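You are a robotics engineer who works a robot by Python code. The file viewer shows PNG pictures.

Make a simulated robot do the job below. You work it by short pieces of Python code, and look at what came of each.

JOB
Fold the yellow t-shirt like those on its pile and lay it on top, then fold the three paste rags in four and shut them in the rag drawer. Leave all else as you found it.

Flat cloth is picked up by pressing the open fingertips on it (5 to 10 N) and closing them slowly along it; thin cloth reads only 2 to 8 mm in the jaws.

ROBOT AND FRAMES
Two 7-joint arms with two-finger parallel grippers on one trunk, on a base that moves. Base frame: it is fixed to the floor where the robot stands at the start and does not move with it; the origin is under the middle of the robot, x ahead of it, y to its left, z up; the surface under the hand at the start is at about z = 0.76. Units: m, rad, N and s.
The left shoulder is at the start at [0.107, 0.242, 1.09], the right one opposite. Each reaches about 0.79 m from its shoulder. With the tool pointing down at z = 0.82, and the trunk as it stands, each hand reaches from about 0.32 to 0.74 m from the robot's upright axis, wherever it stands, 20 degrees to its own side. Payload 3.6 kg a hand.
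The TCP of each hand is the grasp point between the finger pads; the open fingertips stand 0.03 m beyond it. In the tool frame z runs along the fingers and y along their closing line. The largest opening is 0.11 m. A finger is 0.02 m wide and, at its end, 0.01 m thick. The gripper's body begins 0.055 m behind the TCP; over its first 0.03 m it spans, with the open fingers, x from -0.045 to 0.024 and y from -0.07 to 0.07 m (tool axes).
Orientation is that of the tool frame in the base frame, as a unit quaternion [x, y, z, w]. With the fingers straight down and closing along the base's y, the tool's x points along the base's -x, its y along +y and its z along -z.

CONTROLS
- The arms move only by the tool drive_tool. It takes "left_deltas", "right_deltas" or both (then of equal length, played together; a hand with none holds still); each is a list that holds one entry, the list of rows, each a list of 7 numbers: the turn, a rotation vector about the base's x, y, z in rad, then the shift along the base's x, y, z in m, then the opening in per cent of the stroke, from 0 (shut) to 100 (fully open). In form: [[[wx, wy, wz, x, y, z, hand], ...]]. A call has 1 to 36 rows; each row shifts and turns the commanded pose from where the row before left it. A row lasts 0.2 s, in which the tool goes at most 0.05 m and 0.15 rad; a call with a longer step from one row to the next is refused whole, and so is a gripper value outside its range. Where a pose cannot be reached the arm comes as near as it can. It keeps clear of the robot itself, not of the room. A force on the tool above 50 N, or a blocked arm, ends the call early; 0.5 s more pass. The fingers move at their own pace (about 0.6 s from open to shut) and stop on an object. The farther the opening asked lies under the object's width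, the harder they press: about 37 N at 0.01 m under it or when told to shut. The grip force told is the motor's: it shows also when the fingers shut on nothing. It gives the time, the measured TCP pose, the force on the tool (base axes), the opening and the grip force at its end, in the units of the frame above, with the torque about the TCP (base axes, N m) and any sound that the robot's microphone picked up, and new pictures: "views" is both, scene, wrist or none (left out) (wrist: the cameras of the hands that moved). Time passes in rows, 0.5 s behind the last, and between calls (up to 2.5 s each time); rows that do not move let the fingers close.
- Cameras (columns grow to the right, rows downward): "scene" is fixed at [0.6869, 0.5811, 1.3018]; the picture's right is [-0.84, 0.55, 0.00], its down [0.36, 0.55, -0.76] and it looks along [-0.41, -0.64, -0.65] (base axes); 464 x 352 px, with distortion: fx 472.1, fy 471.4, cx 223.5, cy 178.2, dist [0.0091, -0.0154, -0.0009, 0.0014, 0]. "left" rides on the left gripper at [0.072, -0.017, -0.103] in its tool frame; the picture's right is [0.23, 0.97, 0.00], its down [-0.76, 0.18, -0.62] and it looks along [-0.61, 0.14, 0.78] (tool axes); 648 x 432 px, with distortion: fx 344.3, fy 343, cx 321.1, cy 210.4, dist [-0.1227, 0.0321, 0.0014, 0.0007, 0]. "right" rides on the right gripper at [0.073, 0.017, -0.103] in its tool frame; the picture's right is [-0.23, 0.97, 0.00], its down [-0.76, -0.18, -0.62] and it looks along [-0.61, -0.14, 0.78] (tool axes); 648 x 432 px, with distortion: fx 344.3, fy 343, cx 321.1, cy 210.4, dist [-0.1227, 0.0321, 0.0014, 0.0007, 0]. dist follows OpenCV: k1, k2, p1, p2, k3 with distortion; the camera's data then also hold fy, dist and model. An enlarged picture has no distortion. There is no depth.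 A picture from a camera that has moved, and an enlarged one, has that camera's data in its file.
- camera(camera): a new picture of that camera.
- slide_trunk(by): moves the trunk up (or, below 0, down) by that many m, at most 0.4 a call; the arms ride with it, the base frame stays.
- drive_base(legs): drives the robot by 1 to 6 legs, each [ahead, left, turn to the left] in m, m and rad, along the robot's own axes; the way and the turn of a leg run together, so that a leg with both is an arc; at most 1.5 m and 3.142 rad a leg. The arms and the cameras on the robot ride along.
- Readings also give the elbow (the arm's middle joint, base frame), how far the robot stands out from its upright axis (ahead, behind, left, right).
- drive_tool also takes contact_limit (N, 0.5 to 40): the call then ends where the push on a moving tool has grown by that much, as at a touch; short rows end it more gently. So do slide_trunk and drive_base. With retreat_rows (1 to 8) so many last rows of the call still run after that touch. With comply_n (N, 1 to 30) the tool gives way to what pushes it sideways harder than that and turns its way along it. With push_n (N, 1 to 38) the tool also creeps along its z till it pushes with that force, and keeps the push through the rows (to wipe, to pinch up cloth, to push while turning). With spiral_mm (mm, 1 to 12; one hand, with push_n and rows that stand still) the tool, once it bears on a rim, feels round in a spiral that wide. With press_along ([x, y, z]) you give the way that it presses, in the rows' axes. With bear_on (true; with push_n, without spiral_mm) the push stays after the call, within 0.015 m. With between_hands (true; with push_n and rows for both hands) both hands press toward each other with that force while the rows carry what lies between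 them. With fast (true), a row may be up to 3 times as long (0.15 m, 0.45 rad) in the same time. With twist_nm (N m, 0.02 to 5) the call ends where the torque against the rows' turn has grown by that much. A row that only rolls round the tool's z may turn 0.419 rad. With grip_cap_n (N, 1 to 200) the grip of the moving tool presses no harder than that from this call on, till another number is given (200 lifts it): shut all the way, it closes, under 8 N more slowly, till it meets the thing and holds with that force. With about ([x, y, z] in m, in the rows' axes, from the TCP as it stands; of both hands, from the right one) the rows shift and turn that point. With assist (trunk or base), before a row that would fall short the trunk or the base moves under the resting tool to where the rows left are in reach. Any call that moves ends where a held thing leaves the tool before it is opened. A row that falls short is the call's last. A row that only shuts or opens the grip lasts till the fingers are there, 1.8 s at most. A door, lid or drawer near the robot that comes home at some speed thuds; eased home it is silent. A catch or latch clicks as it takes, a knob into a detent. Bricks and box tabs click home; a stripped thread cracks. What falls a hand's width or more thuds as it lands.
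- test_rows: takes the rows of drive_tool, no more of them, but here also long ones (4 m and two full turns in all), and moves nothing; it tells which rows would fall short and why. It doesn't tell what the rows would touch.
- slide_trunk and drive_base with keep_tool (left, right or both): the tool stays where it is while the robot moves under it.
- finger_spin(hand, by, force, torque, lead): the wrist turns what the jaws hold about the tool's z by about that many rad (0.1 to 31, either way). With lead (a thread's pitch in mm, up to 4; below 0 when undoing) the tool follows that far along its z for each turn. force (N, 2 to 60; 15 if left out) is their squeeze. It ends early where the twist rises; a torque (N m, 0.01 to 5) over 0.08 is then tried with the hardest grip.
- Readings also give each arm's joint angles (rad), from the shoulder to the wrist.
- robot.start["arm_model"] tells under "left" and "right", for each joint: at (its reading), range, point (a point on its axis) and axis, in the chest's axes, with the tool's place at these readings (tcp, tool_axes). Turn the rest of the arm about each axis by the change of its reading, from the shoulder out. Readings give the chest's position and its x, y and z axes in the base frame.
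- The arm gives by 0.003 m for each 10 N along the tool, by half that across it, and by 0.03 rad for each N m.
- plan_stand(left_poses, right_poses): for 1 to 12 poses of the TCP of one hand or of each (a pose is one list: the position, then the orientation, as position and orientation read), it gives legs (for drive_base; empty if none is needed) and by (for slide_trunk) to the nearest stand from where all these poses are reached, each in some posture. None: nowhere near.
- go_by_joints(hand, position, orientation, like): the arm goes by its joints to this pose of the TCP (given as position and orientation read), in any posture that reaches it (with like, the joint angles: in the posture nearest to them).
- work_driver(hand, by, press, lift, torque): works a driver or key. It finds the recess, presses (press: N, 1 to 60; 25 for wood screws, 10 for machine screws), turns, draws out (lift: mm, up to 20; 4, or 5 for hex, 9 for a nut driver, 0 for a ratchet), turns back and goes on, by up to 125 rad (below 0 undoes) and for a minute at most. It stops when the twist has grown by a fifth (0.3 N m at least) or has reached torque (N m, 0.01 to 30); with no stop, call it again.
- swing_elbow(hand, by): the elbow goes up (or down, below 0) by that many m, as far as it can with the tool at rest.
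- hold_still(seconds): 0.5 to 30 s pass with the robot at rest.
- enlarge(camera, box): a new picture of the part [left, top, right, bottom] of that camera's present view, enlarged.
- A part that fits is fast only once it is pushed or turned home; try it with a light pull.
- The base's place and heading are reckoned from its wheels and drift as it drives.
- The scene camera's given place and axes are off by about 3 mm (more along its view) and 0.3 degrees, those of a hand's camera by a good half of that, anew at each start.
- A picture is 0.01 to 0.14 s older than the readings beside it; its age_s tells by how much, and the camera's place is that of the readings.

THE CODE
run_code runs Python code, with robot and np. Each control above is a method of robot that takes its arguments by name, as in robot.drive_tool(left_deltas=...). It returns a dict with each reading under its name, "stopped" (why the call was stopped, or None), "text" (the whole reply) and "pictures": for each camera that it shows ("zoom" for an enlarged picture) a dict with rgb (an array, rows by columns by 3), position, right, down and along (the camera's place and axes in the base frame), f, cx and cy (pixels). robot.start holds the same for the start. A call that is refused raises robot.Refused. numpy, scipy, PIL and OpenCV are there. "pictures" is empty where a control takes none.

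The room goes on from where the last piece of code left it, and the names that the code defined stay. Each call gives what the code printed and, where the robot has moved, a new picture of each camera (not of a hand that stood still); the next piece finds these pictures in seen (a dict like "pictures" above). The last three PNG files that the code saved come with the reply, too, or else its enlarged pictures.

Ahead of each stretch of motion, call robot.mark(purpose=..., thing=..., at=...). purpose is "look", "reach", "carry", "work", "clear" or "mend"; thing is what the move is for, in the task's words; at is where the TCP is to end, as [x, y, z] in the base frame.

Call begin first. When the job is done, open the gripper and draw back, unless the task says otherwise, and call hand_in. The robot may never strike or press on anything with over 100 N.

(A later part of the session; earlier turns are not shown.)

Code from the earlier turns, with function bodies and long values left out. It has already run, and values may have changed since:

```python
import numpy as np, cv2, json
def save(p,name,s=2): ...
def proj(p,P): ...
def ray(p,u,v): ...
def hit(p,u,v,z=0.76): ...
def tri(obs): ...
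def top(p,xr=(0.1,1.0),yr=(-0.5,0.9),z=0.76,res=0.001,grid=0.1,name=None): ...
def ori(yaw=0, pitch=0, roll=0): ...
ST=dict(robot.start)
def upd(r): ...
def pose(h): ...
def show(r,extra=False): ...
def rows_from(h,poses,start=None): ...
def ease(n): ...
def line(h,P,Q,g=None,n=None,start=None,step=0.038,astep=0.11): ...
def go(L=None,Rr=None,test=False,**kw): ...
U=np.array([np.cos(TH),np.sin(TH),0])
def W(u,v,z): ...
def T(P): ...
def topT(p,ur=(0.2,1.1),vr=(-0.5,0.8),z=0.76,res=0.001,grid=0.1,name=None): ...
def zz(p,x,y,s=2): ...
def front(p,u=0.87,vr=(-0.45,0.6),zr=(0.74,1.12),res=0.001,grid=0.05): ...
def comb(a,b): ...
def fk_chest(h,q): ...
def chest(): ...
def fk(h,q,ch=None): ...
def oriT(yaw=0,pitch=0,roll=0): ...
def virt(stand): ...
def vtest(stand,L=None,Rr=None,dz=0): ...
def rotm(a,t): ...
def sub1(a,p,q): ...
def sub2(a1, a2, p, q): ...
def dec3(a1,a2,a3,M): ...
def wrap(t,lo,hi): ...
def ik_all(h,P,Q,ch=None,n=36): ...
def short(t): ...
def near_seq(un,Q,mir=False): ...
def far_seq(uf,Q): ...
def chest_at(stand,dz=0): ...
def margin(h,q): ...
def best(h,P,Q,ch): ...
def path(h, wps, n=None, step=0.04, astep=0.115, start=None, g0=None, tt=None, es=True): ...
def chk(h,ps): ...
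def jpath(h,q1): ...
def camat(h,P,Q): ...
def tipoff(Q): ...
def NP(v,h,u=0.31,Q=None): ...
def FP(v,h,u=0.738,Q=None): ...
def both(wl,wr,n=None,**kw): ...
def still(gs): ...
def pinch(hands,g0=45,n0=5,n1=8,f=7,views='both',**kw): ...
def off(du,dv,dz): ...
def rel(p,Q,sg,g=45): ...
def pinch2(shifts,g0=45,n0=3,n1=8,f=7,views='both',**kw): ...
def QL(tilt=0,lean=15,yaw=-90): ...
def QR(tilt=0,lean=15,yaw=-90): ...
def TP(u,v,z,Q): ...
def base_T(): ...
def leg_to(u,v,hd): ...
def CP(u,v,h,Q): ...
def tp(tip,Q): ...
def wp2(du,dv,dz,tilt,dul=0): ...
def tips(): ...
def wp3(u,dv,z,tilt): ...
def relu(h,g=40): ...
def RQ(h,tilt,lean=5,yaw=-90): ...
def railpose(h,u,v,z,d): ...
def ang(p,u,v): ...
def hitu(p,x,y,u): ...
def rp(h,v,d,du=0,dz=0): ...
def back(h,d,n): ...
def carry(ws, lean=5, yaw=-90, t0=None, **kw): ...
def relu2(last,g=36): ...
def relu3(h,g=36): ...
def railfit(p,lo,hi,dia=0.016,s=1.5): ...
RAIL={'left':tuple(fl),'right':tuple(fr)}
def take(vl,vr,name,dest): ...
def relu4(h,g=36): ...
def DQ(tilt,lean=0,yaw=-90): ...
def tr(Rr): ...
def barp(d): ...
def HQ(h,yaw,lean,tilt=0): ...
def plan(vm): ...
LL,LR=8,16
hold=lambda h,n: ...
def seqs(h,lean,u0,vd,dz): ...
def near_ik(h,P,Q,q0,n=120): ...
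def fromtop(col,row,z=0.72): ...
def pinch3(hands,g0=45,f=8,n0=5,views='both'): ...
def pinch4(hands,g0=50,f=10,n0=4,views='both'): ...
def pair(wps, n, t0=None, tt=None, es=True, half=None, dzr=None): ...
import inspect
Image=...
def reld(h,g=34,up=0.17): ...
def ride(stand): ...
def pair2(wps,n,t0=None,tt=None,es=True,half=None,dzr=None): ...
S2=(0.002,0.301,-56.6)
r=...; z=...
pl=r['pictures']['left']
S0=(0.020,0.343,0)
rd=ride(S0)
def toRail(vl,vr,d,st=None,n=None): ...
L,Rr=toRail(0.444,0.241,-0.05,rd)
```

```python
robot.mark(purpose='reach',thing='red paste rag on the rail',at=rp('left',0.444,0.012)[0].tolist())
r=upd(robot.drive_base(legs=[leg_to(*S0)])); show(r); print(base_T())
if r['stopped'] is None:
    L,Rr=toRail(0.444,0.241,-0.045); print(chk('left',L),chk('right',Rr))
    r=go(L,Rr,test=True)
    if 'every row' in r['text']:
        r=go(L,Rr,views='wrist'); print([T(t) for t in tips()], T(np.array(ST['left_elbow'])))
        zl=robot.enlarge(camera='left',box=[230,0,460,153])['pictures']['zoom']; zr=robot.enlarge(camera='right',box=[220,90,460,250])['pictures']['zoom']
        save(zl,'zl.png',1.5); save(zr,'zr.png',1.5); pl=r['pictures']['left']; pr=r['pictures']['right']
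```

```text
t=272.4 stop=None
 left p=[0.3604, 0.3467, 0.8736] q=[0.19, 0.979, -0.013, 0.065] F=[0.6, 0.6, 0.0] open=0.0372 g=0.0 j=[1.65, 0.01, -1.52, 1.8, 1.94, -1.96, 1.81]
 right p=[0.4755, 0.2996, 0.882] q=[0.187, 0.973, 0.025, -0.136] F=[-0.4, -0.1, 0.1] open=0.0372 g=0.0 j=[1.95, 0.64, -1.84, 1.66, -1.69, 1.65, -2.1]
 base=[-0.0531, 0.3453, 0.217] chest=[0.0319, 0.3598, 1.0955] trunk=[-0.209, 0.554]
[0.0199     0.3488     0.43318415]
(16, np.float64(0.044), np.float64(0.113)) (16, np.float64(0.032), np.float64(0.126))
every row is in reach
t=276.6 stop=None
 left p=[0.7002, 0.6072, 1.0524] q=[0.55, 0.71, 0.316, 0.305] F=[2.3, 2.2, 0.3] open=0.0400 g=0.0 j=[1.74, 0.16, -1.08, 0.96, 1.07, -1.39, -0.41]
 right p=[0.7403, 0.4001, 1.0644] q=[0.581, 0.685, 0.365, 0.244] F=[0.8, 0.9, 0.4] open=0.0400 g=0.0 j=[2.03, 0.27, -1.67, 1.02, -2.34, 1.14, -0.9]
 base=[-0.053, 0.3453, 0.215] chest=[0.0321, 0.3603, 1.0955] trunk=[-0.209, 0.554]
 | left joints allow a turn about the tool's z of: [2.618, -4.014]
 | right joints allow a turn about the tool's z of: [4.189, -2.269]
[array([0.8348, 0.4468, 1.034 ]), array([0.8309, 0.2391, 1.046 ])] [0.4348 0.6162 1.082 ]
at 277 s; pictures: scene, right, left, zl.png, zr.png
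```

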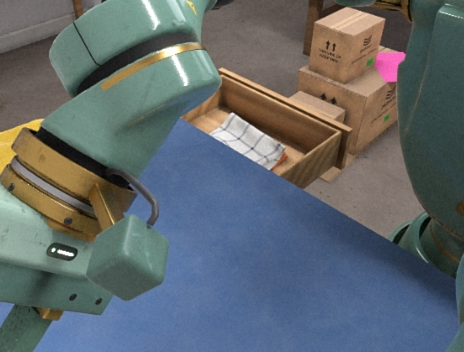

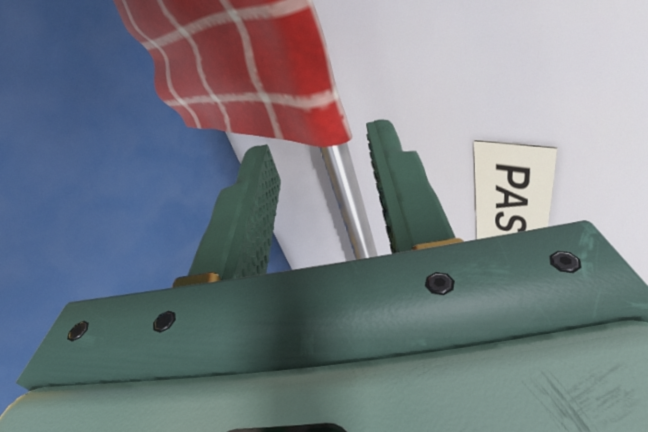

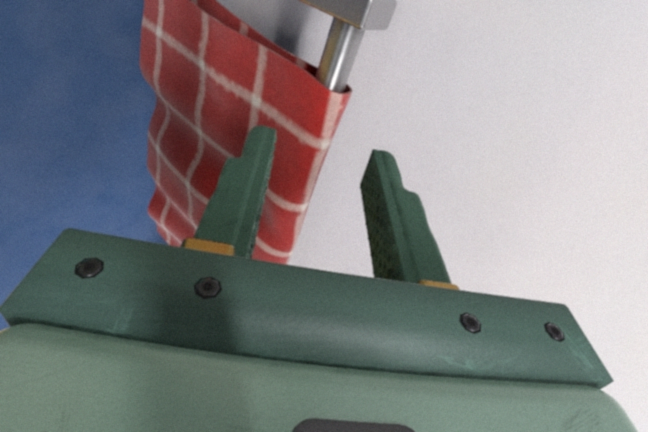

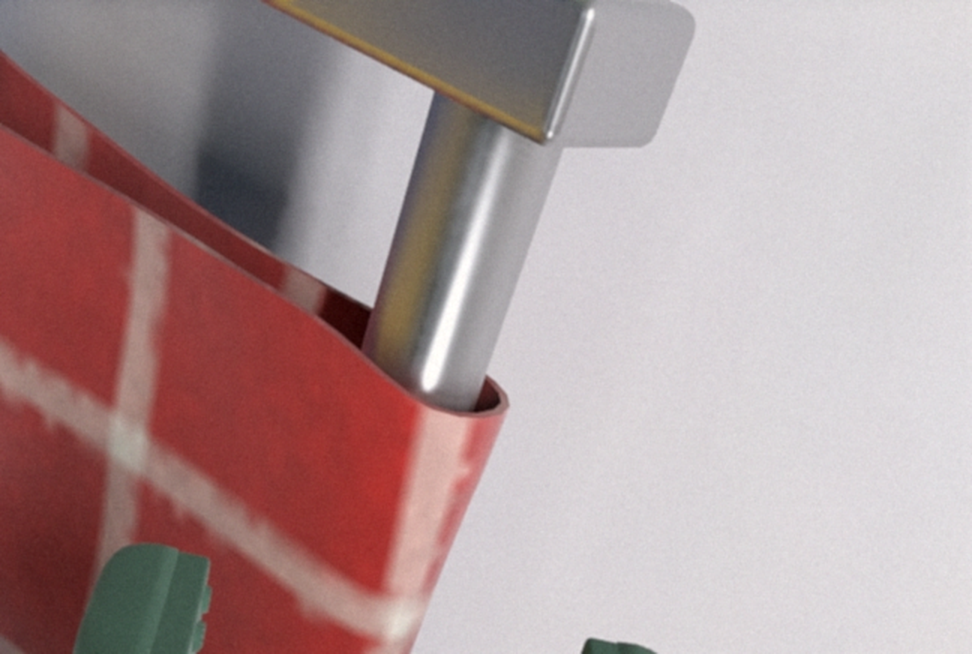

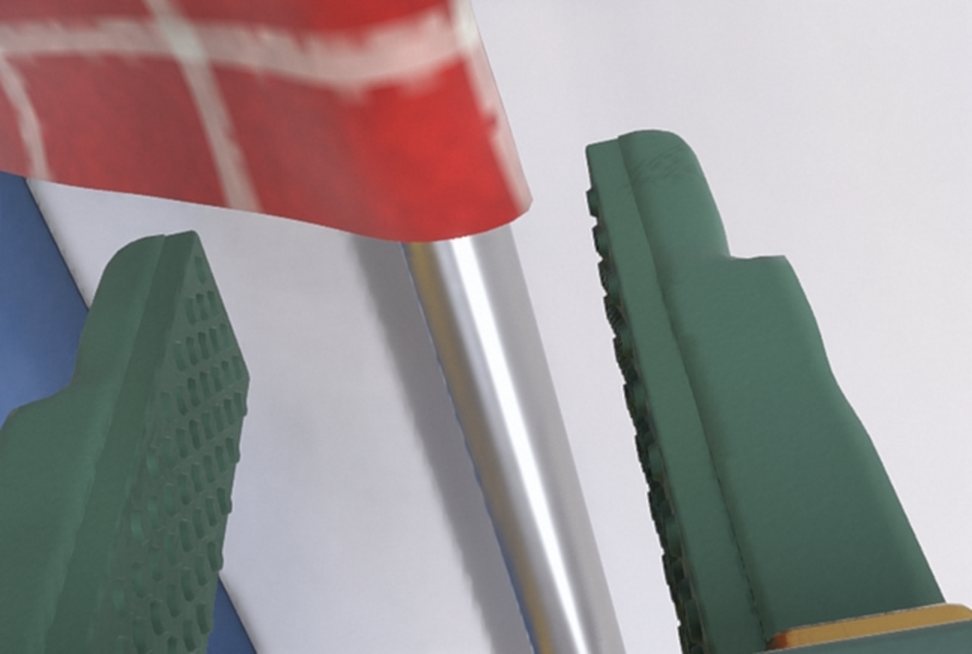

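```python
a=railfit(zl,[(432,95),(404,190),(376,310)],[(561,150),(528,250),(489,368)])
b=railfit(zr,[(402,245),(462,430),(532,650)],[(510,225),(566,440),(624,650)])
print(a,b,RAIL)
def vat(p,x,y,uz,rad=0.010):
    d=ray(*zz(p,x,y,1.5)); o=p['position']; o2=T(o)[[0,2]]; d2=T(d)[[0,2]]
    t=(np.array(uz)-o2)@d2/(d2@d2); e=np.linalg.norm(o2+t*d2-uz); t-=np.sqrt(max(rad**2-e**2,0))/np.linalg.norm(d2)
    return T(o+t*d).round(4)
print('left edge',vat(zl,440,409,a),vat(zl,505,403,a),'post',vat(zl,500,122,a,0.008))
print('right edge',vat(zr,450,238,b),vat(zr,528,207,b))
```

```text
[0.86901752 1.00620028] [0.86995344 1.01480883] {'left': (np.float64(0.8697559271632851), np.float64(1.0062750247104113)), 'right': (np.float64(0.8662441212230914), np.float64(1.0184816546438746))}
left edge [0.8631 0.4635 1.0143] [0.8744 0.4639 1.0167] post [0.8622 0.4951 1.0104]
right edge [0.8627 0.2231 1.0217] [0.8779 0.2197 1.0239]
at 277 s; pictures: none, as the robot has not moved
```

```python
RAIL={'left':(0.8692,1.0062),'right':(0.869,1.0158)}
ok=take(0.444,0.241,'red paste rag',TP(0.405,0.40,0.772,QL(9,5)))
print(ok,[T(t) for t in tips()])
```

```text
t=280.3 stop=None
 left p=[0.7436, 0.6127, 1.0174] q=[0.55, 0.71, 0.317, 0.306] F=[2.0, 1.9, 0.3] open=0.0400 g=0.2 j=[1.79, -0.05, -1.08, 0.44, 1.03, -1.06, -0.71]
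 right p=[0.7864, 0.4128, 1.0278] q=[0.58, 0.685, 0.365, 0.248] F=[1.2, 0.7, 0.8] open=0.0400 g=0.1 j=[1.92, 0.06, -1.61, 0.55, -2.22, 0.97, -1.11]
 base=[-0.053, 0.3453, 0.215] chest=[0.0321, 0.3603, 1.0955] trunk=[-0.209, 0.554]
 | left joints allow a turn about the tool's z of: [2.269, -3.84]
 | right joints allow a turn about the tool's z of: [4.363, -1.92]
t=282.2 stop=None
 left p=[0.7435, 0.6126, 1.0179] q=[0.553, 0.706, 0.317, 0.309] F=[6.8, 3.1, 3.4] open=0.0194 g=9.1 j=[1.78, -0.04, -1.08, 0.46, 1.03, -1.06, -0.72]
 right p=[0.7864, 0.412, 1.0286] q=[0.577, 0.688, 0.364, 0.247] F=[1.5, 0.2, 3.2] open=0.0196 g=8.9 j=[1.92, 0.06, -1.6, 0.55, -2.22, 0.97, -1.13]
 base=[-0.053, 0.3453, 0.215] chest=[0.032, 0.3601, 1.0956] trunk=[-0.209, 0.554]
 | left joints allow a turn about the tool's z of: [2.269, -3.84]
 | right joints allow a turn about the tool's z of: [4.363, -1.92]
t=284.8 stop=None
 left p=[0.7213, 0.6072, 1.0343] q=[0.55, 0.71, 0.315, 0.306] F=[2.5, 2.1, 0.4] open=0.0026 g=7.7 j=[1.74, 0.08, -1.07, 0.77, 1.03, -1.26, -0.52]
 right p=[0.764, 0.4072, 1.0445] q=[0.579, 0.686, 0.364, 0.246] F=[1.0, 0.9, 0.4] open=0.0026 g=27.1 j=[1.97, 0.18, -1.65, 0.83, -2.29, 1.06, -0.97]
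 base=[-0.053, 0.3453, 0.215] chest=[0.032, 0.3602, 1.0955] trunk=[-0.209, 0.554]
 | left joints allow a turn about the tool's z of: [2.443, -4.014]
 | right joints allow a turn about the tool's z of: [4.189, -2.094]
True [array([0.8554, 0.4423, 1.0159]), array([0.8556, 0.241 , 1.0261])]
at 285 s; pictures: scene, right, left
```

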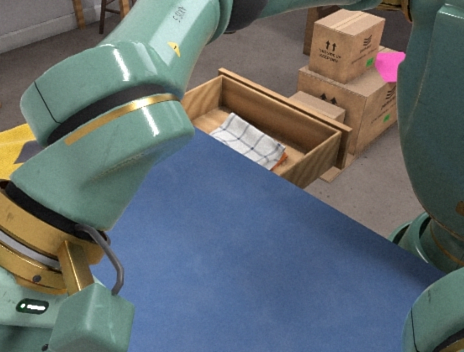

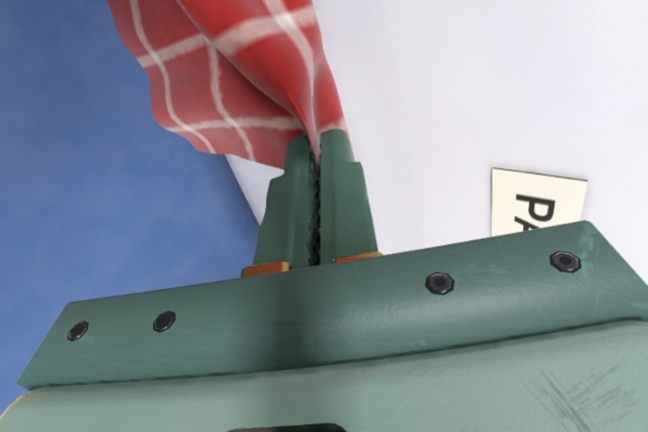

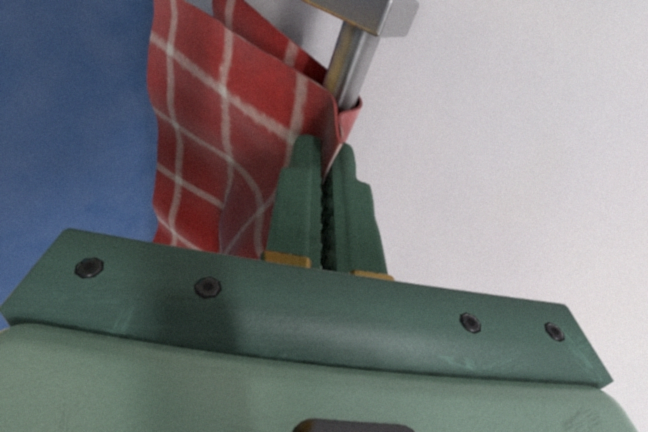

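```python
L,Rr=carry([(0.825,0,1.07,56),(0.755,-0.01,1.10,50),(0.675,-0.03,1.075,36),(0.615,-0.05,1.0,15)],n=16)
print(chk('left',L),chk('right',Rr))
cam=np.array([0.6869,0.5811,1.3018])
print(min(np.linalg.norm(P+Q.apply([x,y,-zb])-cam) for P,Q,g in L for x in (-0.045,0.024) for y in (-0.07,0.07) for zb in (0.055,0.1,0.15)))
r=go(L,Rr,test=True)
if 'every row' in r['text']:
    r=go(L,Rr,views='both',grip_cap_n=200); print([T(t) for t in tips()], T(np.array(ST['left_elbow'])))
    for c in ('scene','left','right'): save(r['pictures'][c],c+'_now.png',1.6)
```

```text
(16, np.float64(0.028), np.float64(0.078)) (16, np.float64(0.028), np.float64(0.078))
0.09814778979954243
every row is in reach
t=291.3 stop=None
 left p=[0.5116, 0.5137, 1.0285] q=[0.62, 0.772, 0.074, 0.12] F=[1.3, 0.9, 0.0] open=0.0026 g=7.6 j=[1.82, 0.28, -1.18, 1.48, 2.1, -2.2, 0.34]
 right p=[0.5545, 0.3107, 1.0394] q=[0.63, 0.764, 0.13, 0.05] F=[0.2, 0.5, 0.5] open=0.0026 g=36.9 j=[2.22, 0.63, -1.73, 1.63, -1.94, 1.71, -1.07]
 base=[-0.053, 0.3453, 0.215] chest=[0.0322, 0.3604, 1.0945] trunk=[-0.209, 0.554]
 | left joints allow a turn about the tool's z of: [3.665, -3.491]
 | right joints allow a turn about the tool's z of: [4.538, -1.92]
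[array([0.6151, 0.3934, 0.9997]), array([0.6149, 0.1911, 1.0106])] [0.4294 0.6499 1.104 ]
at 291 s; pictures: scene, right, left, scene_now.png, left_now.png, right_now.png
```

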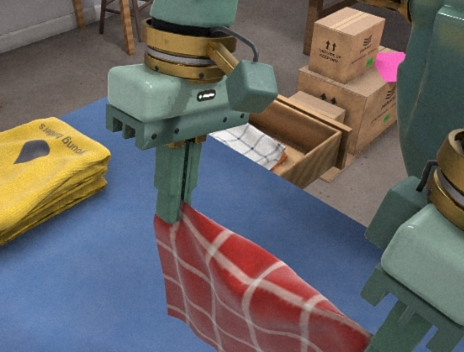

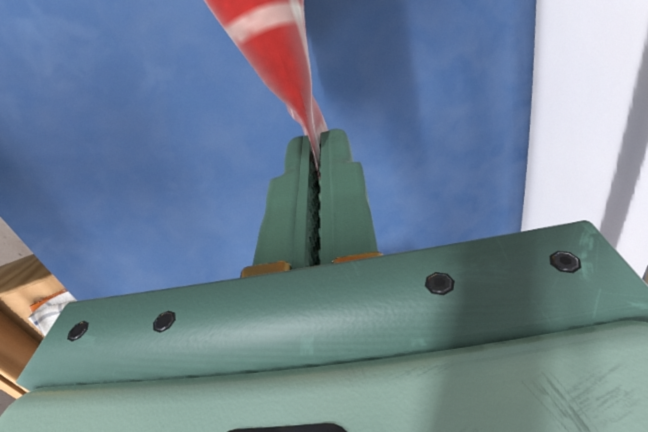

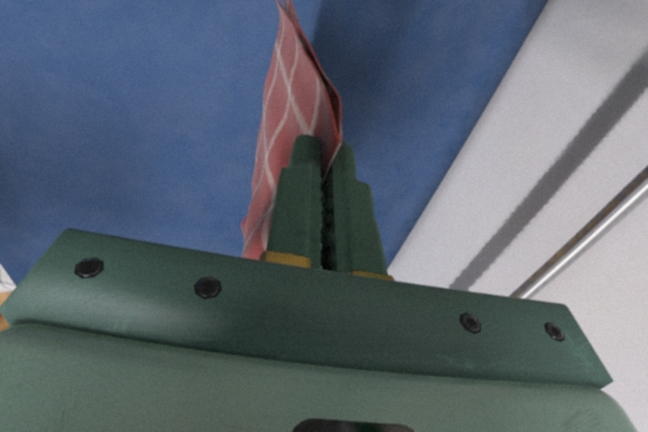

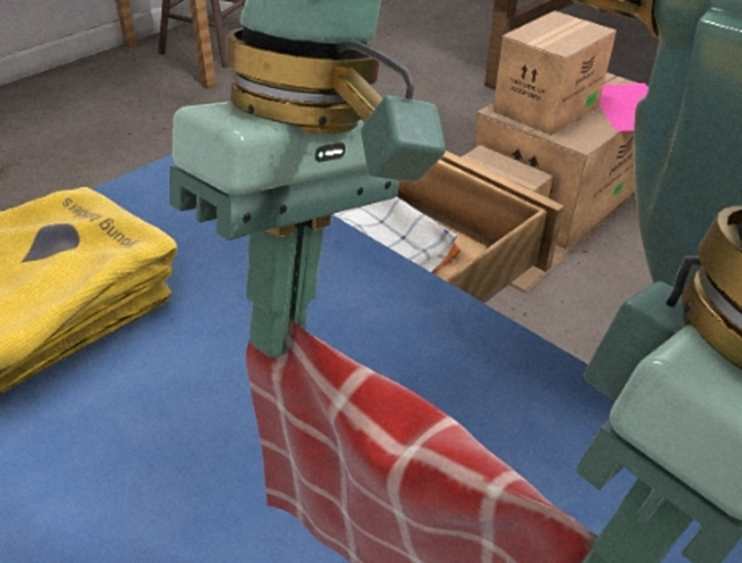

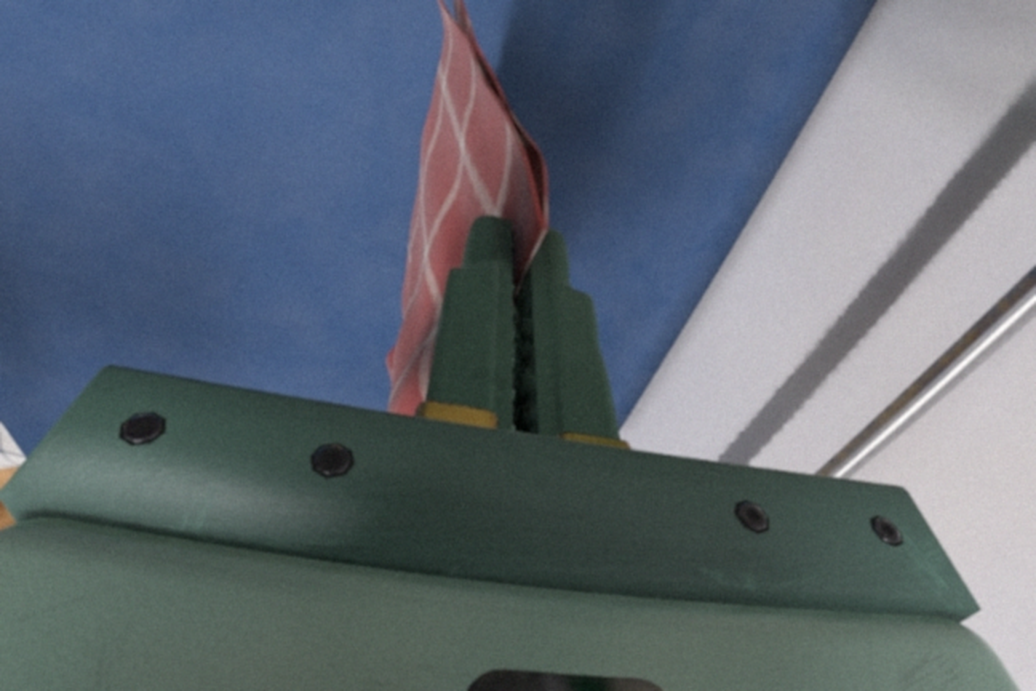

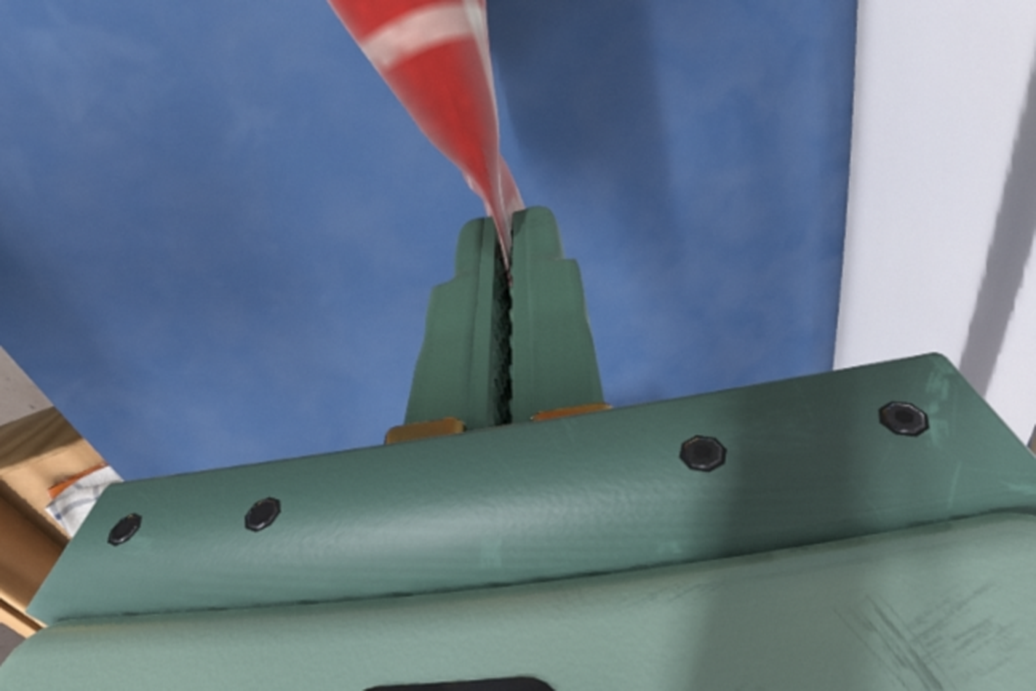

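```python
z1=robot.enlarge(camera='left',box=[220,0,370,100])['pictures']['zoom']; save(z1,'z1.png',1.3)
z2=robot.enlarge(camera='scene',box=[140,190,354,352])['pictures']['zoom']; save(z2,'z2.png',1.6)
ch=chest()
for dv in (-0.05,-0.08):
  for (u,zt,tl) in ((0.42,0.93,-5),(0.45,0.93,-5),(0.62,0.793,-9),(0.66,0.772,-9),(0.43,0.772,9)):
    qa,qb=QL(tl,5),QR(tl,5)
    a=best('left',TP(u,0.444+dv,zt,qa),qa,ch); b=best('right',TP(u,0.241+dv,zt+0.01,qb),qb,ch)
    print(dv,u,'L',a.get('N-'),'R',b.get('N+'))
qa,qb=HQ('left',0,LL),HQ('right',0,LR)
for v in (0.29,0.26):
  for u0 in (0.41,0.45,0.49):
    a=best('left',TP(u0,v,0.765,qa),qa,ch); b=best('right',TP(u0+0.12,v,0.775,qb),qb,ch)
    print('pinch',v,u0,'L',a.get('N-'),'R',b.get('N+'))
```

```text
-0.05 0.42 L (np.float64(0.46), array([ 2.05,  0.45, -1.63,  2.03,  2.4 , -1.73,  0.51]), array([0.4075, 0.7007, 1.1565])) R (np.float64(0.32), array([ 2.59,  0.69, -2.23,  2.19, -1.38,  1.33, -0.77]), array([ 0.3235, -0.0745,  1.2569]))
-0.05 0.45 L (np.float64(0.46), array([ 1.96,  0.44, -1.55,  1.92,  2.41, -1.85,  0.49]), array([0.4133, 0.6967, 1.1345])) R (np.float64(0.43), array([ 1.89,  0.79, -1.43,  2.08, -2.  ,  2.03, -0.93]), array([ 0.3681, -0.0954,  1.1119]))
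-0.05 0.62 L (np.float64(0.51), array([ 1.68,  0.11, -1.6 ,  0.91,  2.23, -1.81, -0.23]), array([0.4331, 0.5958, 1.0463])) R (np.float64(0.83), array([ 1.74,  0.43, -1.68,  1.15, -1.96,  1.78, -1.42]), array([0.4232, 0.0037, 1.0644]))
-0.05 0.66 L None R (np.float64(0.66), array([ 1.66,  0.26, -1.58,  0.77, -2.07,  1.84, -1.65]), array([0.4331, 0.0549, 1.0412]))
-0.05 0.43 L (np.float64(0.37), array([ 2.03,  0.3 , -2.15,  2.14,  1.58, -1.17,  0.67]), array([0.4242, 0.6584, 1.139 ])) R (np.float64(0.18), array([ 1.42,  0.86, -1.5 ,  2.33, -2.61,  1.78, -0.64]), array([ 0.3386, -0.1117,  1.006 ]))
-0.08 0.42 L (np.float64(0.47), array([ 2.  ,  0.36, -1.57,  1.97,  2.39, -1.77,  0.57]), array([0.4195, 0.6718, 1.1459])) R (np.float64(0.3), array([ 2.61,  0.79, -2.26,  2.21, -1.44,  1.4 , -0.85]), array([ 0.3068, -0.1004,  1.2455]))
-0.08 0.45 L (np.float64(0.47), array([ 1.92,  0.34, -1.5 ,  1.86,  2.4 , -1.89,  0.55]), array([0.4238, 0.668 , 1.1248])) R (np.float64(0.42), array([ 2.47,  0.8 , -2.13,  2.1 , -1.53,  1.51, -0.92]), array([ 0.3246, -0.1008,  1.2217]))
-0.08 0.62 L (np.float64(0.41), array([ 1.69,  0.01, -1.64,  0.8 ,  2.26, -1.8 , -0.25]), array([0.4328, 0.5648, 1.0493])) R (np.float64(0.84), array([ 1.71,  0.5 , -1.63,  1.17, -2.02,  1.82, -1.48]), array([ 0.4151, -0.0162,  1.0585]))
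-0.08 0.66 L None R (np.float64(0.73), array([ 1.67,  0.33, -1.62,  0.8 , -2.03,  1.83, -1.68]), array([0.4298, 0.0345, 1.0454]))
-0.08 0.43 L (np.float64(0.44), array([ 1.32,  0.35, -1.44,  2.08,  1.67, -2.06,  0.75]), array([0.3906, 0.6696, 0.9491])) R (np.float64(0.16), array([ 1.18,  0.94, -1.23,  2.35, -2.7 ,  1.9 , -0.85]), array([ 0.3011, -0.1307,  0.9762]))
pinch 0.29 0.41 L (np.float64(0.45), array([ 1.5 ,  0.05, -1.64,  1.85,  1.75, -1.96,  2.45]), array([0.42  , 0.5765, 0.9908])) R (np.float64(0.39), array([ 1.85,  0.22, -1.97,  1.32, -1.66,  1.6 , -2.61]), array([0.4385, 0.0655, 1.0878]))
pinch 0.29 0.45 L (np.float64(0.46), array([ 1.46,  0.06, -1.57,  1.73,  1.73, -1.98,  2.3 ]), array([0.417 , 0.5794, 0.9819])) R (np.float64(0.2), array([ 1.81,  0.14, -1.95,  1.07, -1.68,  1.69, -2.8 ]), array([0.4403, 0.0914, 1.0767]))
pinch 0.29 0.49 L (np.float64(0.45), array([ 1.55,  0.05, -1.62,  1.59,  1.74, -1.83,  2.13]), array([0.4246, 0.5764, 1.0057])) R (np.float64(0.25), array([ 1.32, -0.15, -0.53,  0.71,  2.61,  2.61,  2.58]), array([0.4084, 0.1688, 0.9671]))
pinch 0.26 0.41 L (np.float64(0.36), array([ 1.34, -0.05, -1.5 ,  1.75,  1.74, -2.19,  2.48]), array([0.3999, 0.5468, 0.9492])) R (np.float64(0.37), array([ 1.88,  0.29, -2.02,  1.38, -1.63,  1.56, -2.63]), array([0.4347, 0.0427, 1.0974]))
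pinch 0.26 0.45 L (np.float64(0.36), array([ 1.56, -0.04, -1.66,  1.63,  1.75, -1.85,  2.27]), array([0.4228, 0.5484, 1.0079])) R (np.float64(0.19), array([ 1.84,  0.21, -2.  ,  1.14, -1.63,  1.65, -2.81]), array([0.4387, 0.0674, 1.086 ]))
pinch 0.26 0.49 L (np.float64(0.35), array([ 1.57, -0.05, -1.65,  1.49,  1.75, -1.79,  2.12]), array([0.4239, 0.5456, 1.0135])) R (np.float64(0.15), array([ 1.29, -0.06, -0.56,  0.81,  2.58,  2.71,  2.49]), array([0.4079, 0.1425, 0.9553]))
at 292 s; pictures: z1.png, z2.png
```

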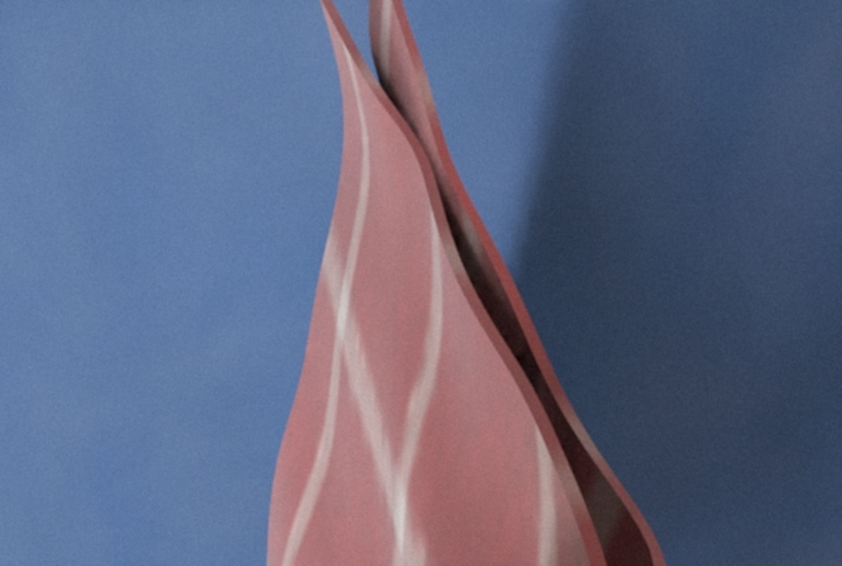

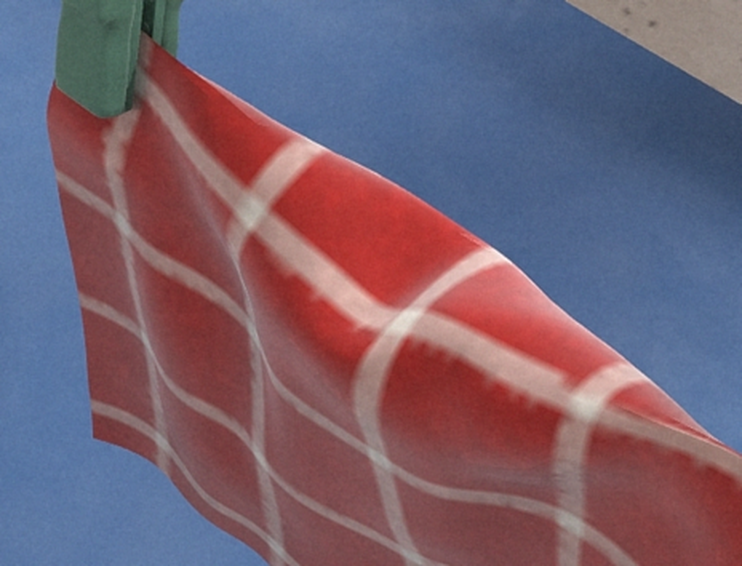

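```python
L,Rr=carry([(0.47,0,0.985,4),(0.395,0,0.945,-4),(0.40,0,0.92,-7),(0.545,0,0.793,-9),(0.58,0,0.772,-9)],n=22)
print(chk('left',L),chk('right',Rr)); r=go(L,Rr,test=True)
for P,Q,g in L: print(T(P+0.03*Q.apply([0,0,1])).round(3),end=' ')
print()
ch=chest(); chd=chest_at(S2)
for la,lb in ((8,16),(12,12),(16,8)):
    qa,qb=HQ('left',0,la),HQ('right',0,lb)
    for zt in (0.765,0.9):
        a=best('left',TP(0.44,0.292,zt,qa),qa,ch); b=best('right',TP(0.565,0.292,zt+0.01,qb),qb,ch)
        print('pinch',la,lb,zt,'L',a.get('N-'),'R',b.get('N+'))
    for (u,zt,tl) in ((0.24,0.78,14),(0.13,0.675,0)):
        qa,qb=HQ('left',-90,la,tl),HQ('right',-90,lb,tl)
        a=best('left',TP(u,-0.088,zt,qa),qa,chd); b=best('right',TP(u,-0.212,zt+0.01,qb),qb,chd)
        print('  drawer',u,'L',a.get('N-'),'R',b.get('N+')[0])
```

```text
(22, np.float64(0.032), np.float64(0.053)) (22, np.float64(0.032), np.float64(0.053))
every row is in reach
[0.601 0.393 0.999] [0.585 0.393 0.999] [0.566 0.393 0.998] [0.545 0.393 0.996] [0.523 0.393 0.993] [0.5   0.393 0.99 ] [0.476 0.393 0.986] [0.448 0.393 0.98 ] [0.417 0.393 0.967] [0.397 0.393 0.95 ] [0.398 0.393 0.926] [0.409 0.393 0.903] [0.424 0.393 0.883] [0.443 0.393 0.865] [0.464 0.393 0.848] [0.485 0.393 0.833] [0.506 0.393 0.819] [0.525 0.393 0.807] [0.542 0.393 0.795] [0.556 0.393 0.786] [0.569 0.393 0.778] [0.58  0.393 0.772] 
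pinch 8 16 0.765 L (np.float64(0.47), array([ 1.46,  0.06, -1.57,  1.77,  1.74, -2.  ,  2.34]), array([0.4164, 0.5814, 0.9803])) R (np.float64(0.23), array([ 1.85,  0.13, -2.03,  1.1 , -1.58,  1.63, -2.77]), array([0.4407, 0.0938, 1.0882]))
pinch 8 16 0.9 L (np.float64(0.46), array([ 1.95,  0.06, -1.6 ,  1.83,  2.15, -1.87,  2.36]), array([0.4337, 0.5802, 1.1296])) R (np.float64(0.15), array([ 2.1 ,  0.16, -1.97,  1.16, -1.54,  1.88, -2.85]), array([0.4305, 0.083 , 1.167 ]))
  drawer 0.24 L (np.float64(0.51), array([ 1.43,  0.11, -1.51,  1.79,  1.78, -2.28,  1.87]), array([0.4257, 0.1041, 0.9739])) R 0.92
  drawer 0.13 L (np.float64(0.36), array([ 1.17, -0.04, -1.57,  1.56,  1.39, -1.84,  1.6 ]), array([0.3627, 0.1144, 0.9031])) R 0.81
pinch 12 12 0.765 L (np.float64(0.46), array([ 1.51,  0.06, -1.64,  1.81,  1.68, -1.95,  2.39]), array([0.4208, 0.58  , 0.993 ])) R (np.float64(0.34), array([ 1.92,  0.14, -2.12,  1.2 , -1.5 ,  1.48, -2.66]), array([0.44  , 0.0895, 1.1072]))
pinch 12 12 0.9 L (np.float64(0.46), array([ 1.87,  0.05, -1.54,  1.88,  2.1 , -2.01,  2.47]), array([0.4357, 0.5784, 1.1083])) R (np.float64(0.25), array([ 2.13,  0.19, -1.98,  1.26, -1.55,  1.78, -2.76]), array([0.4275, 0.0734, 1.1751]))
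  drawer 0.24 L (np.float64(0.53), array([ 1.56,  0.13, -1.65,  1.85,  1.7 , -2.06,  1.86]), array([0.438 , 0.0989, 1.0079])) R 0.93
  drawer 0.13 L (np.float64(0.38), array([ 1.22, -0.02, -1.65,  1.62,  1.32, -1.75,  1.64]), array([0.3739, 0.112 , 0.9128])) R 0.82
pinch 16 8 0.765 L (np.float64(0.46), array([ 1.42,  0.06, -1.59,  1.85,  1.61, -2.08,  2.46]), array([0.4119, 0.5795, 0.969 ])) R (np.float64(0.45), array([ 1.9 ,  0.19, -2.04,  1.3 , -1.64,  1.46, -2.56]), array([0.4392, 0.0745, 1.1026]))
pinch 16 8 0.9 L (np.float64(0.45), array([ 1.86,  0.05, -1.54,  1.92,  2.05, -2.05,  2.54]), array([0.4357, 0.5759, 1.1049])) R (np.float64(0.34), array([ 2.2 ,  0.2 , -2.06,  1.35, -1.46,  1.64, -2.67]), array([0.421 , 0.0709, 1.1946]))
  drawer 0.24 L (np.float64(0.56), array([ 1.41,  0.16, -1.54,  1.9 ,  1.61, -2.21,  1.91]), array([0.437 , 0.1152, 0.9682])) R 0.91
  drawer 0.13 L (np.float64(0.41), array([ 1.14,  0.01, -1.6 ,  1.68,  1.2 , -1.78,  1.65]), array([0.3743, 0.1276, 0.8942])) R 0.76
at 292 s; pictures: scene
```

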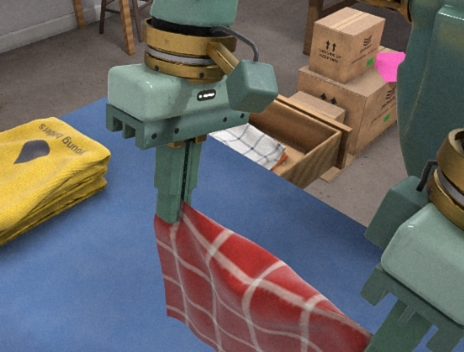

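```python
print(T(hitu(*zz(z2,93,437,1.6),0.62)) if False else '')
L1,R1=carry([(0.48,0,0.975,4),(0.38,0,0.945,-4)],n=11)
t1=[L1[-1][0]+0.03*L1[-1][1].apply([0,0,1]),R1[-1][0]+0.03*R1[-1][1].apply([0,0,1])]
wl=[];wr=[]
for u,zt,tl in ((0.55,0.795,-8),(0.585,0.772,-8)):
    d=off(u-t1[0]@U,0,zt-t1[0][2]); qa,qb=QL(tl,5),QR(tl,5)
    wl.append((tp(t1[0]+d,qa),qa,0)); wr.append((tp(t1[1]+d,qb),qb,0))
L=L1+path('left',wl,n=13,start=L1[-1][:2]); Rr=R1+path('right',wr,n=13,start=R1[-1][:2])
print(chk('left',L),chk('right',Rr)); r=go(L,Rr,test=True)
for P,Q,g in L: print(T(P+0.03*Q.apply([0,0,1])).round(3)[[0,2]],end=' ')
if 'every row' in r['text']:
    robot.mark(purpose='carry',thing='red paste rag, laid in half on the table',at=L[-1][0].tolist())
    r=go(L,Rr,views='both'); print([T(t) for t in tips()], T(np.array(ST['left_elbow'])))
```

```text
(24, np.float64(0.026), np.float64(0.039)) (24, np.float64(0.026), np.float64(0.039))
every row is in reach
[0.601 0.998] [0.583 0.995] [0.56  0.992] [0.536 0.987] [0.509 0.981] [0.482 0.976] [0.456 0.969] [0.432 0.962] [0.411 0.956] [0.393 0.95 ] [0.38  0.945] [0.389 0.936] [0.4   0.923] [0.414 0.909] [0.43  0.893] [0.448 0.877] [0.468 0.86 ] [0.487 0.844] [0.507 0.828] [0.526 0.813] [0.544 0.799] [0.56  0.788] [0.574 0.779] [0.585 0.772] t=297.3 stop=None
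 left p=[0.494, 0.5088, 0.8011] q=[0.63, 0.772, -0.083, -0.015] F=[-0.4, -0.2, -0.4] open=0.0026 g=7.7 j=[1.43, 0.18, -1.24, 1.15, 1.98, -2.05, 0.02]
 right p=[0.5368, 0.3069, 0.8122] q=[0.622, 0.779, -0.025, -0.08] F=[-0.6, -0.7, 0.2] open=0.0026 g=36.8 j=[1.8, 0.51, -1.85, 1.38, -1.82, 1.56, -1.22]
 base=[-0.053, 0.3453, 0.215] chest=[0.0318, 0.3601, 1.0955] trunk=[-0.209, 0.554]
 | left joints allow a turn about the tool's z of: [3.142, -3.142]
 | right joints allow a turn about the tool's z of: [4.363, -1.745]
[array([0.5846, 0.3926, 0.7715]), array([0.5847, 0.1913, 0.7826])] [0.4146 0.6183 0.982 ]
at 297 s; pictures: scene, right, left
```

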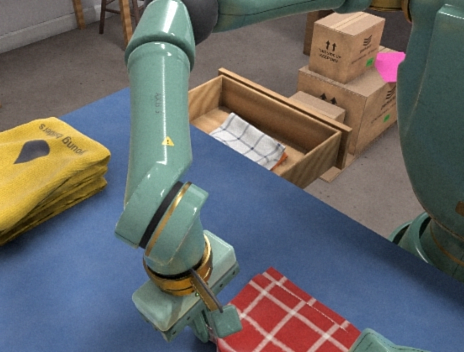

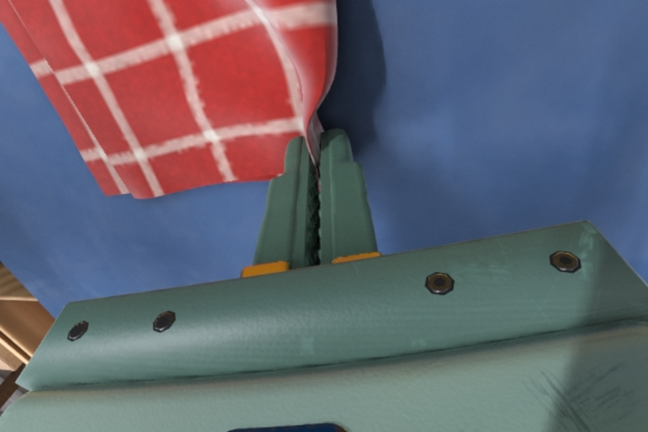

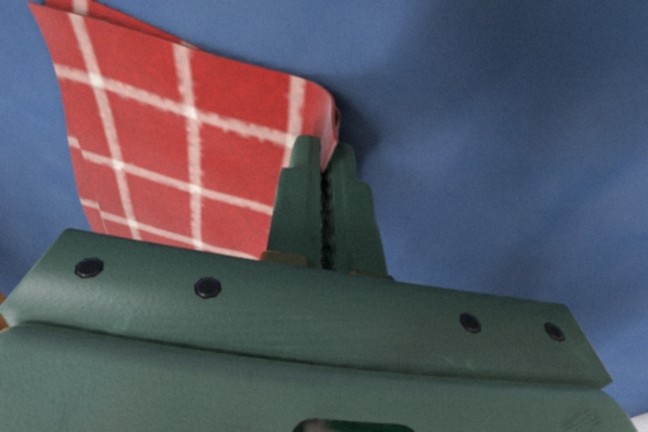

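```python
def relf(h,g=36):
    p,Q=pose(h)
    return [(p+off(0.003,0,0.001),Q,g*0.3),(p+off(0.009,0,0.002),Q,g*0.6),(p+off(0.017,0,0.003),Q,g*0.9),(p+off(0.026,0,0.008),Q,g),(p+off(0.027,0,0.024),Q,g)]
LL,LR=14,10
L1,R1=relf('left'),relf('right')
q1,q2=HQ('left',-84,6,-6),HQ('right',-84,6,-6); q3,q4=HQ('left',-45,11,0),HQ('right',-45,8,0); qa,qb=HQ('left',0,LL),HQ('right',0,LR)
wl=[(TP(0.592,0.39,0.828,q1),q1,40),(TP(0.49,0.352,0.845,q3),q3,50),(TP(0.452,0.292,0.812,qa),qa,50)]
wr=[(TP(0.607,0.194,0.838,q2),q2,40),(TP(0.60,0.236,0.855,q4),q4,50),(TP(0.575,0.292,0.822,qb),qb,50)]
L=L1+path('left',wl,n=18,start=L1[-1][:2],g0=36,tt=[0,1.6,5.5,10.5]); Rr=R1+path('right',wr,n=18,start=R1[-1][:2],g0=36,tt=[0,1.6,5.5,10.5])
print(chk('left',L),chk('right',Rr)); r=go(L,Rr,test=True)
if 'every row' in r['text']:
    robot.mark(purpose='clear',thing='red paste rag',at=L1[-1][0].tolist())
    r=go(L[:7],Rr[:7])
    robot.mark(purpose='reach',thing='red paste rag, its midline',at=TP(0.452,0.292,0.765,qa).tolist())
    r=go(L[7:],Rr[7:],views='both'); print([T(t) for t in tips()], T(np.array(ST['left_elbow'])))
    ps=r['pictures']
    ims=[topT(ps[c],(0.35,0.70),(0.12,0.47),z=0.764+(0.01 if c=='right' else 0),res=0.0007,grid=0.05) for c in ('scene','left','right')]
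    Image.fromarray(np.hstack(ims)).save('top.png')
```

```text
(23, np.float64(0.025), np.float64(0.132)) (23, np.float64(0.016), np.float64(0.126))
every row is in reach
t=299.1 stop=None
 left p=[0.5121, 0.5126, 0.8443] q=[0.608, 0.79, -0.076, -0.001] F=[0.4, 0.2, -0.3] open=0.0427 g=0.1 j=[1.51, 0.17, -1.22, 1.12, 2.04, -2.09, 0.08]
 right p=[0.561, 0.3126, 0.8539] q=[0.605, 0.792, -0.023, -0.076] F=[-0.4, 0.0, -0.2] open=0.0425 g=0.1 j=[1.88, 0.46, -1.85, 1.27, -1.78, 1.66, -1.36]
 base=[-0.053, 0.3453, 0.215] chest=[0.032, 0.3602, 1.0954] trunk=[-0.209, 0.554]
 | left joints allow a turn about the tool's z of: [3.316, -3.491]
 | right joints allow a turn about the tool's z of: [4.712, -1.571]
t=302.8 stop=None
 left p=[0.3744, 0.3783, 0.8412] q=[-0.103, 0.987, 0.014, 0.122] F=[0.6, 0.9, 0.3] open=0.0557 g=0.0 j=[1.69, 0.05, -1.67, 1.84, 1.79, -1.9, 2.41]
 right p=[0.5063, 0.4068, 0.8525] q=[-0.106, 0.99, -0.009, -0.088] F=[-0.4, -0.1, 0.0] open=0.0554 g=0.0 j=[1.91, 0.2, -1.91, 1.23, -1.72, 1.68, -2.68]
 base=[-0.053, 0.3453, 0.215] chest=[0.0318, 0.3604, 1.0952] trunk=[-0.209, 0.554]
 | left joints allow a turn about the tool's z of: [5.585, -0.524]
 | right joints allow a turn about the tool's z of: [6.109, -0.175]
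[array([0.4522, 0.2923, 0.8121]), array([0.5745, 0.2926, 0.823 ])] [0.4328 0.5776 1.0491]
at 303 s; pictures: scene, right, left, top.png
```

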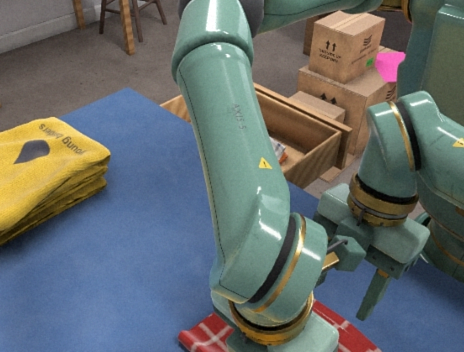

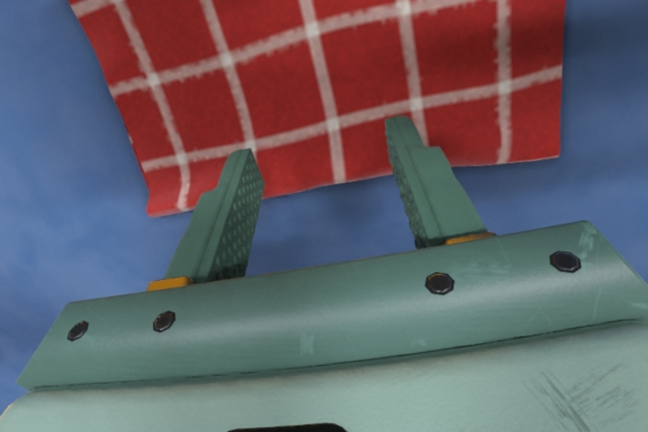

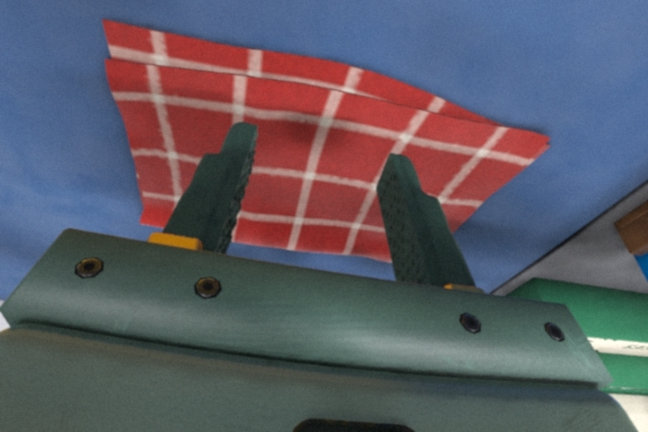

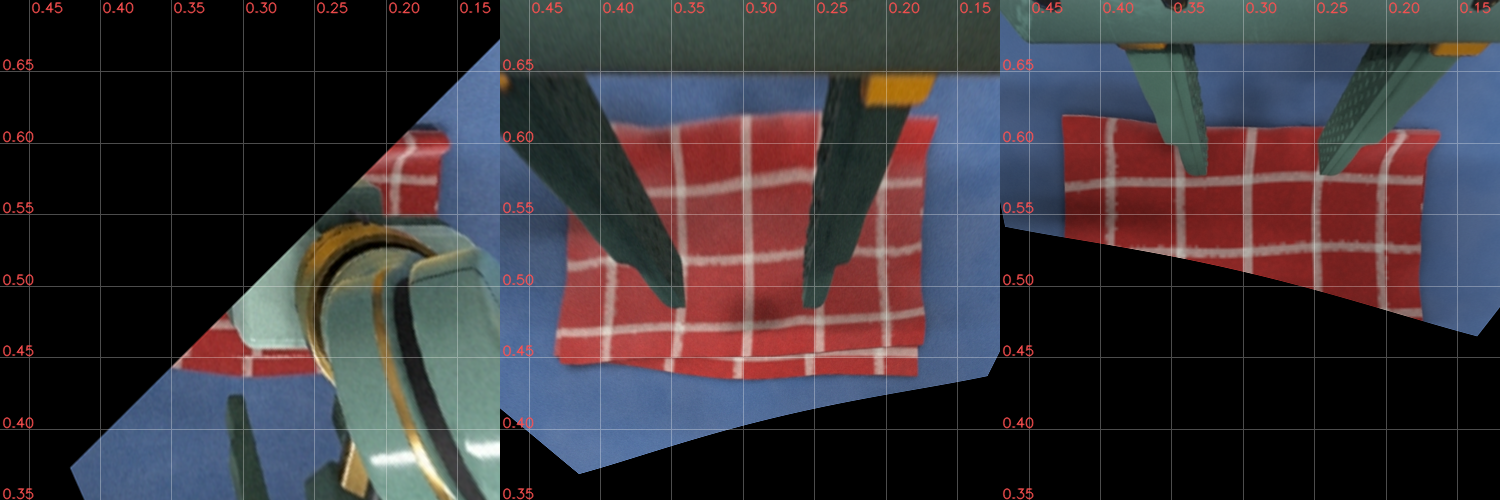

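```python
L,Rr=both([(TP(0.470,0.298,0.792,qa),qa,50),(TP(0.472,0.299,0.775,qa),qa,50)],[(TP(0.587,0.297,0.803,qb),qb,50),(TP(0.589,0.298,0.787,qb),qb,50)],n=5)
print(chk('left',L),chk('right',Rr))
# also test the later lift
Lx=L+[(TP(0.472,0.299,0.76,qa),qa,0),(TP(0.472,0.299,0.80,qa),qa,0)]; Rx=Rr+[(TP(0.589,0.298,0.77,qb),qb,0),(TP(0.589,0.298,0.81,qb),qb,0)]
r=go(Lx,Rx,test=True)
if 'every row' in r['text']:
    r=go(L,Rr,grip_cap_n=200)
    robot.mark(purpose='work',thing='red paste rag, pinch its midline',at=TP(0.472,0.299,0.763,qa).tolist())
    r=pinch4(['left','right'])
    print([T(t) for t in tips()])
```

```text
(5, np.float64(0.011), np.float64(0.001)) (5, np.float64(0.009), np.float64(0.002))
every row is in reach
t=304.1 stop=None
 left p=[0.3923, 0.3891, 0.804] q=[-0.102, 0.987, 0.014, 0.121] F=[1.0, 0.7, 0.3] open=0.0557 g=0.1 j=[1.58, 0.08, -1.67, 1.77, 1.67, -1.87, 2.3]
 right p=[0.5195, 0.4145, 0.8167] q=[-0.105, 0.99, -0.009, -0.089] F=[-0.3, -0.2, -0.2] open=0.0554 g=0.0 j=[1.83, 0.13, -1.93, 1.09, -1.73, 1.64, -2.74]
 base=[-0.053, 0.3453, 0.215] chest=[0.0322, 0.3604, 1.0947] trunk=[-0.209, 0.554]
 | left joints allow a turn about the tool's z of: [5.236, -0.698]
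 | right joints allow a turn about the tool's z of: [6.109, -0.175]
t=319.7 stop=None
 left p=[0.3919, 0.3886, 0.7908] q=[-0.102, 0.987, 0.01, 0.123] F=[2.9, 1.1, 10.2] open=0.0040 g=12.1 j=[1.55, 0.08, -1.68, 1.76, 1.62, -1.83, 2.28]
 right p=[0.5188, 0.415, 0.8001] q=[-0.099, 0.991, -0.007, -0.088] F=[-2.0, -2.5, 10.3] open=0.0088 g=36.2 j=[1.8, 0.13, -1.94, 1.07, -1.73, 1.61, -2.72]
 base=[-0.053, 0.3453, 0.215] chest=[0.0309, 0.3601, 1.0951] trunk=[-0.209, 0.554]
 | left joints allow a turn about the tool's z of: [5.236, -0.698]
 | right joints allow a turn about the tool's z of: [6.109, -0.175]
[array([0.4715, 0.2984, 0.7617]), array([0.5885, 0.2982, 0.7706])]
at 320 s; pictures: scene, right, left
```

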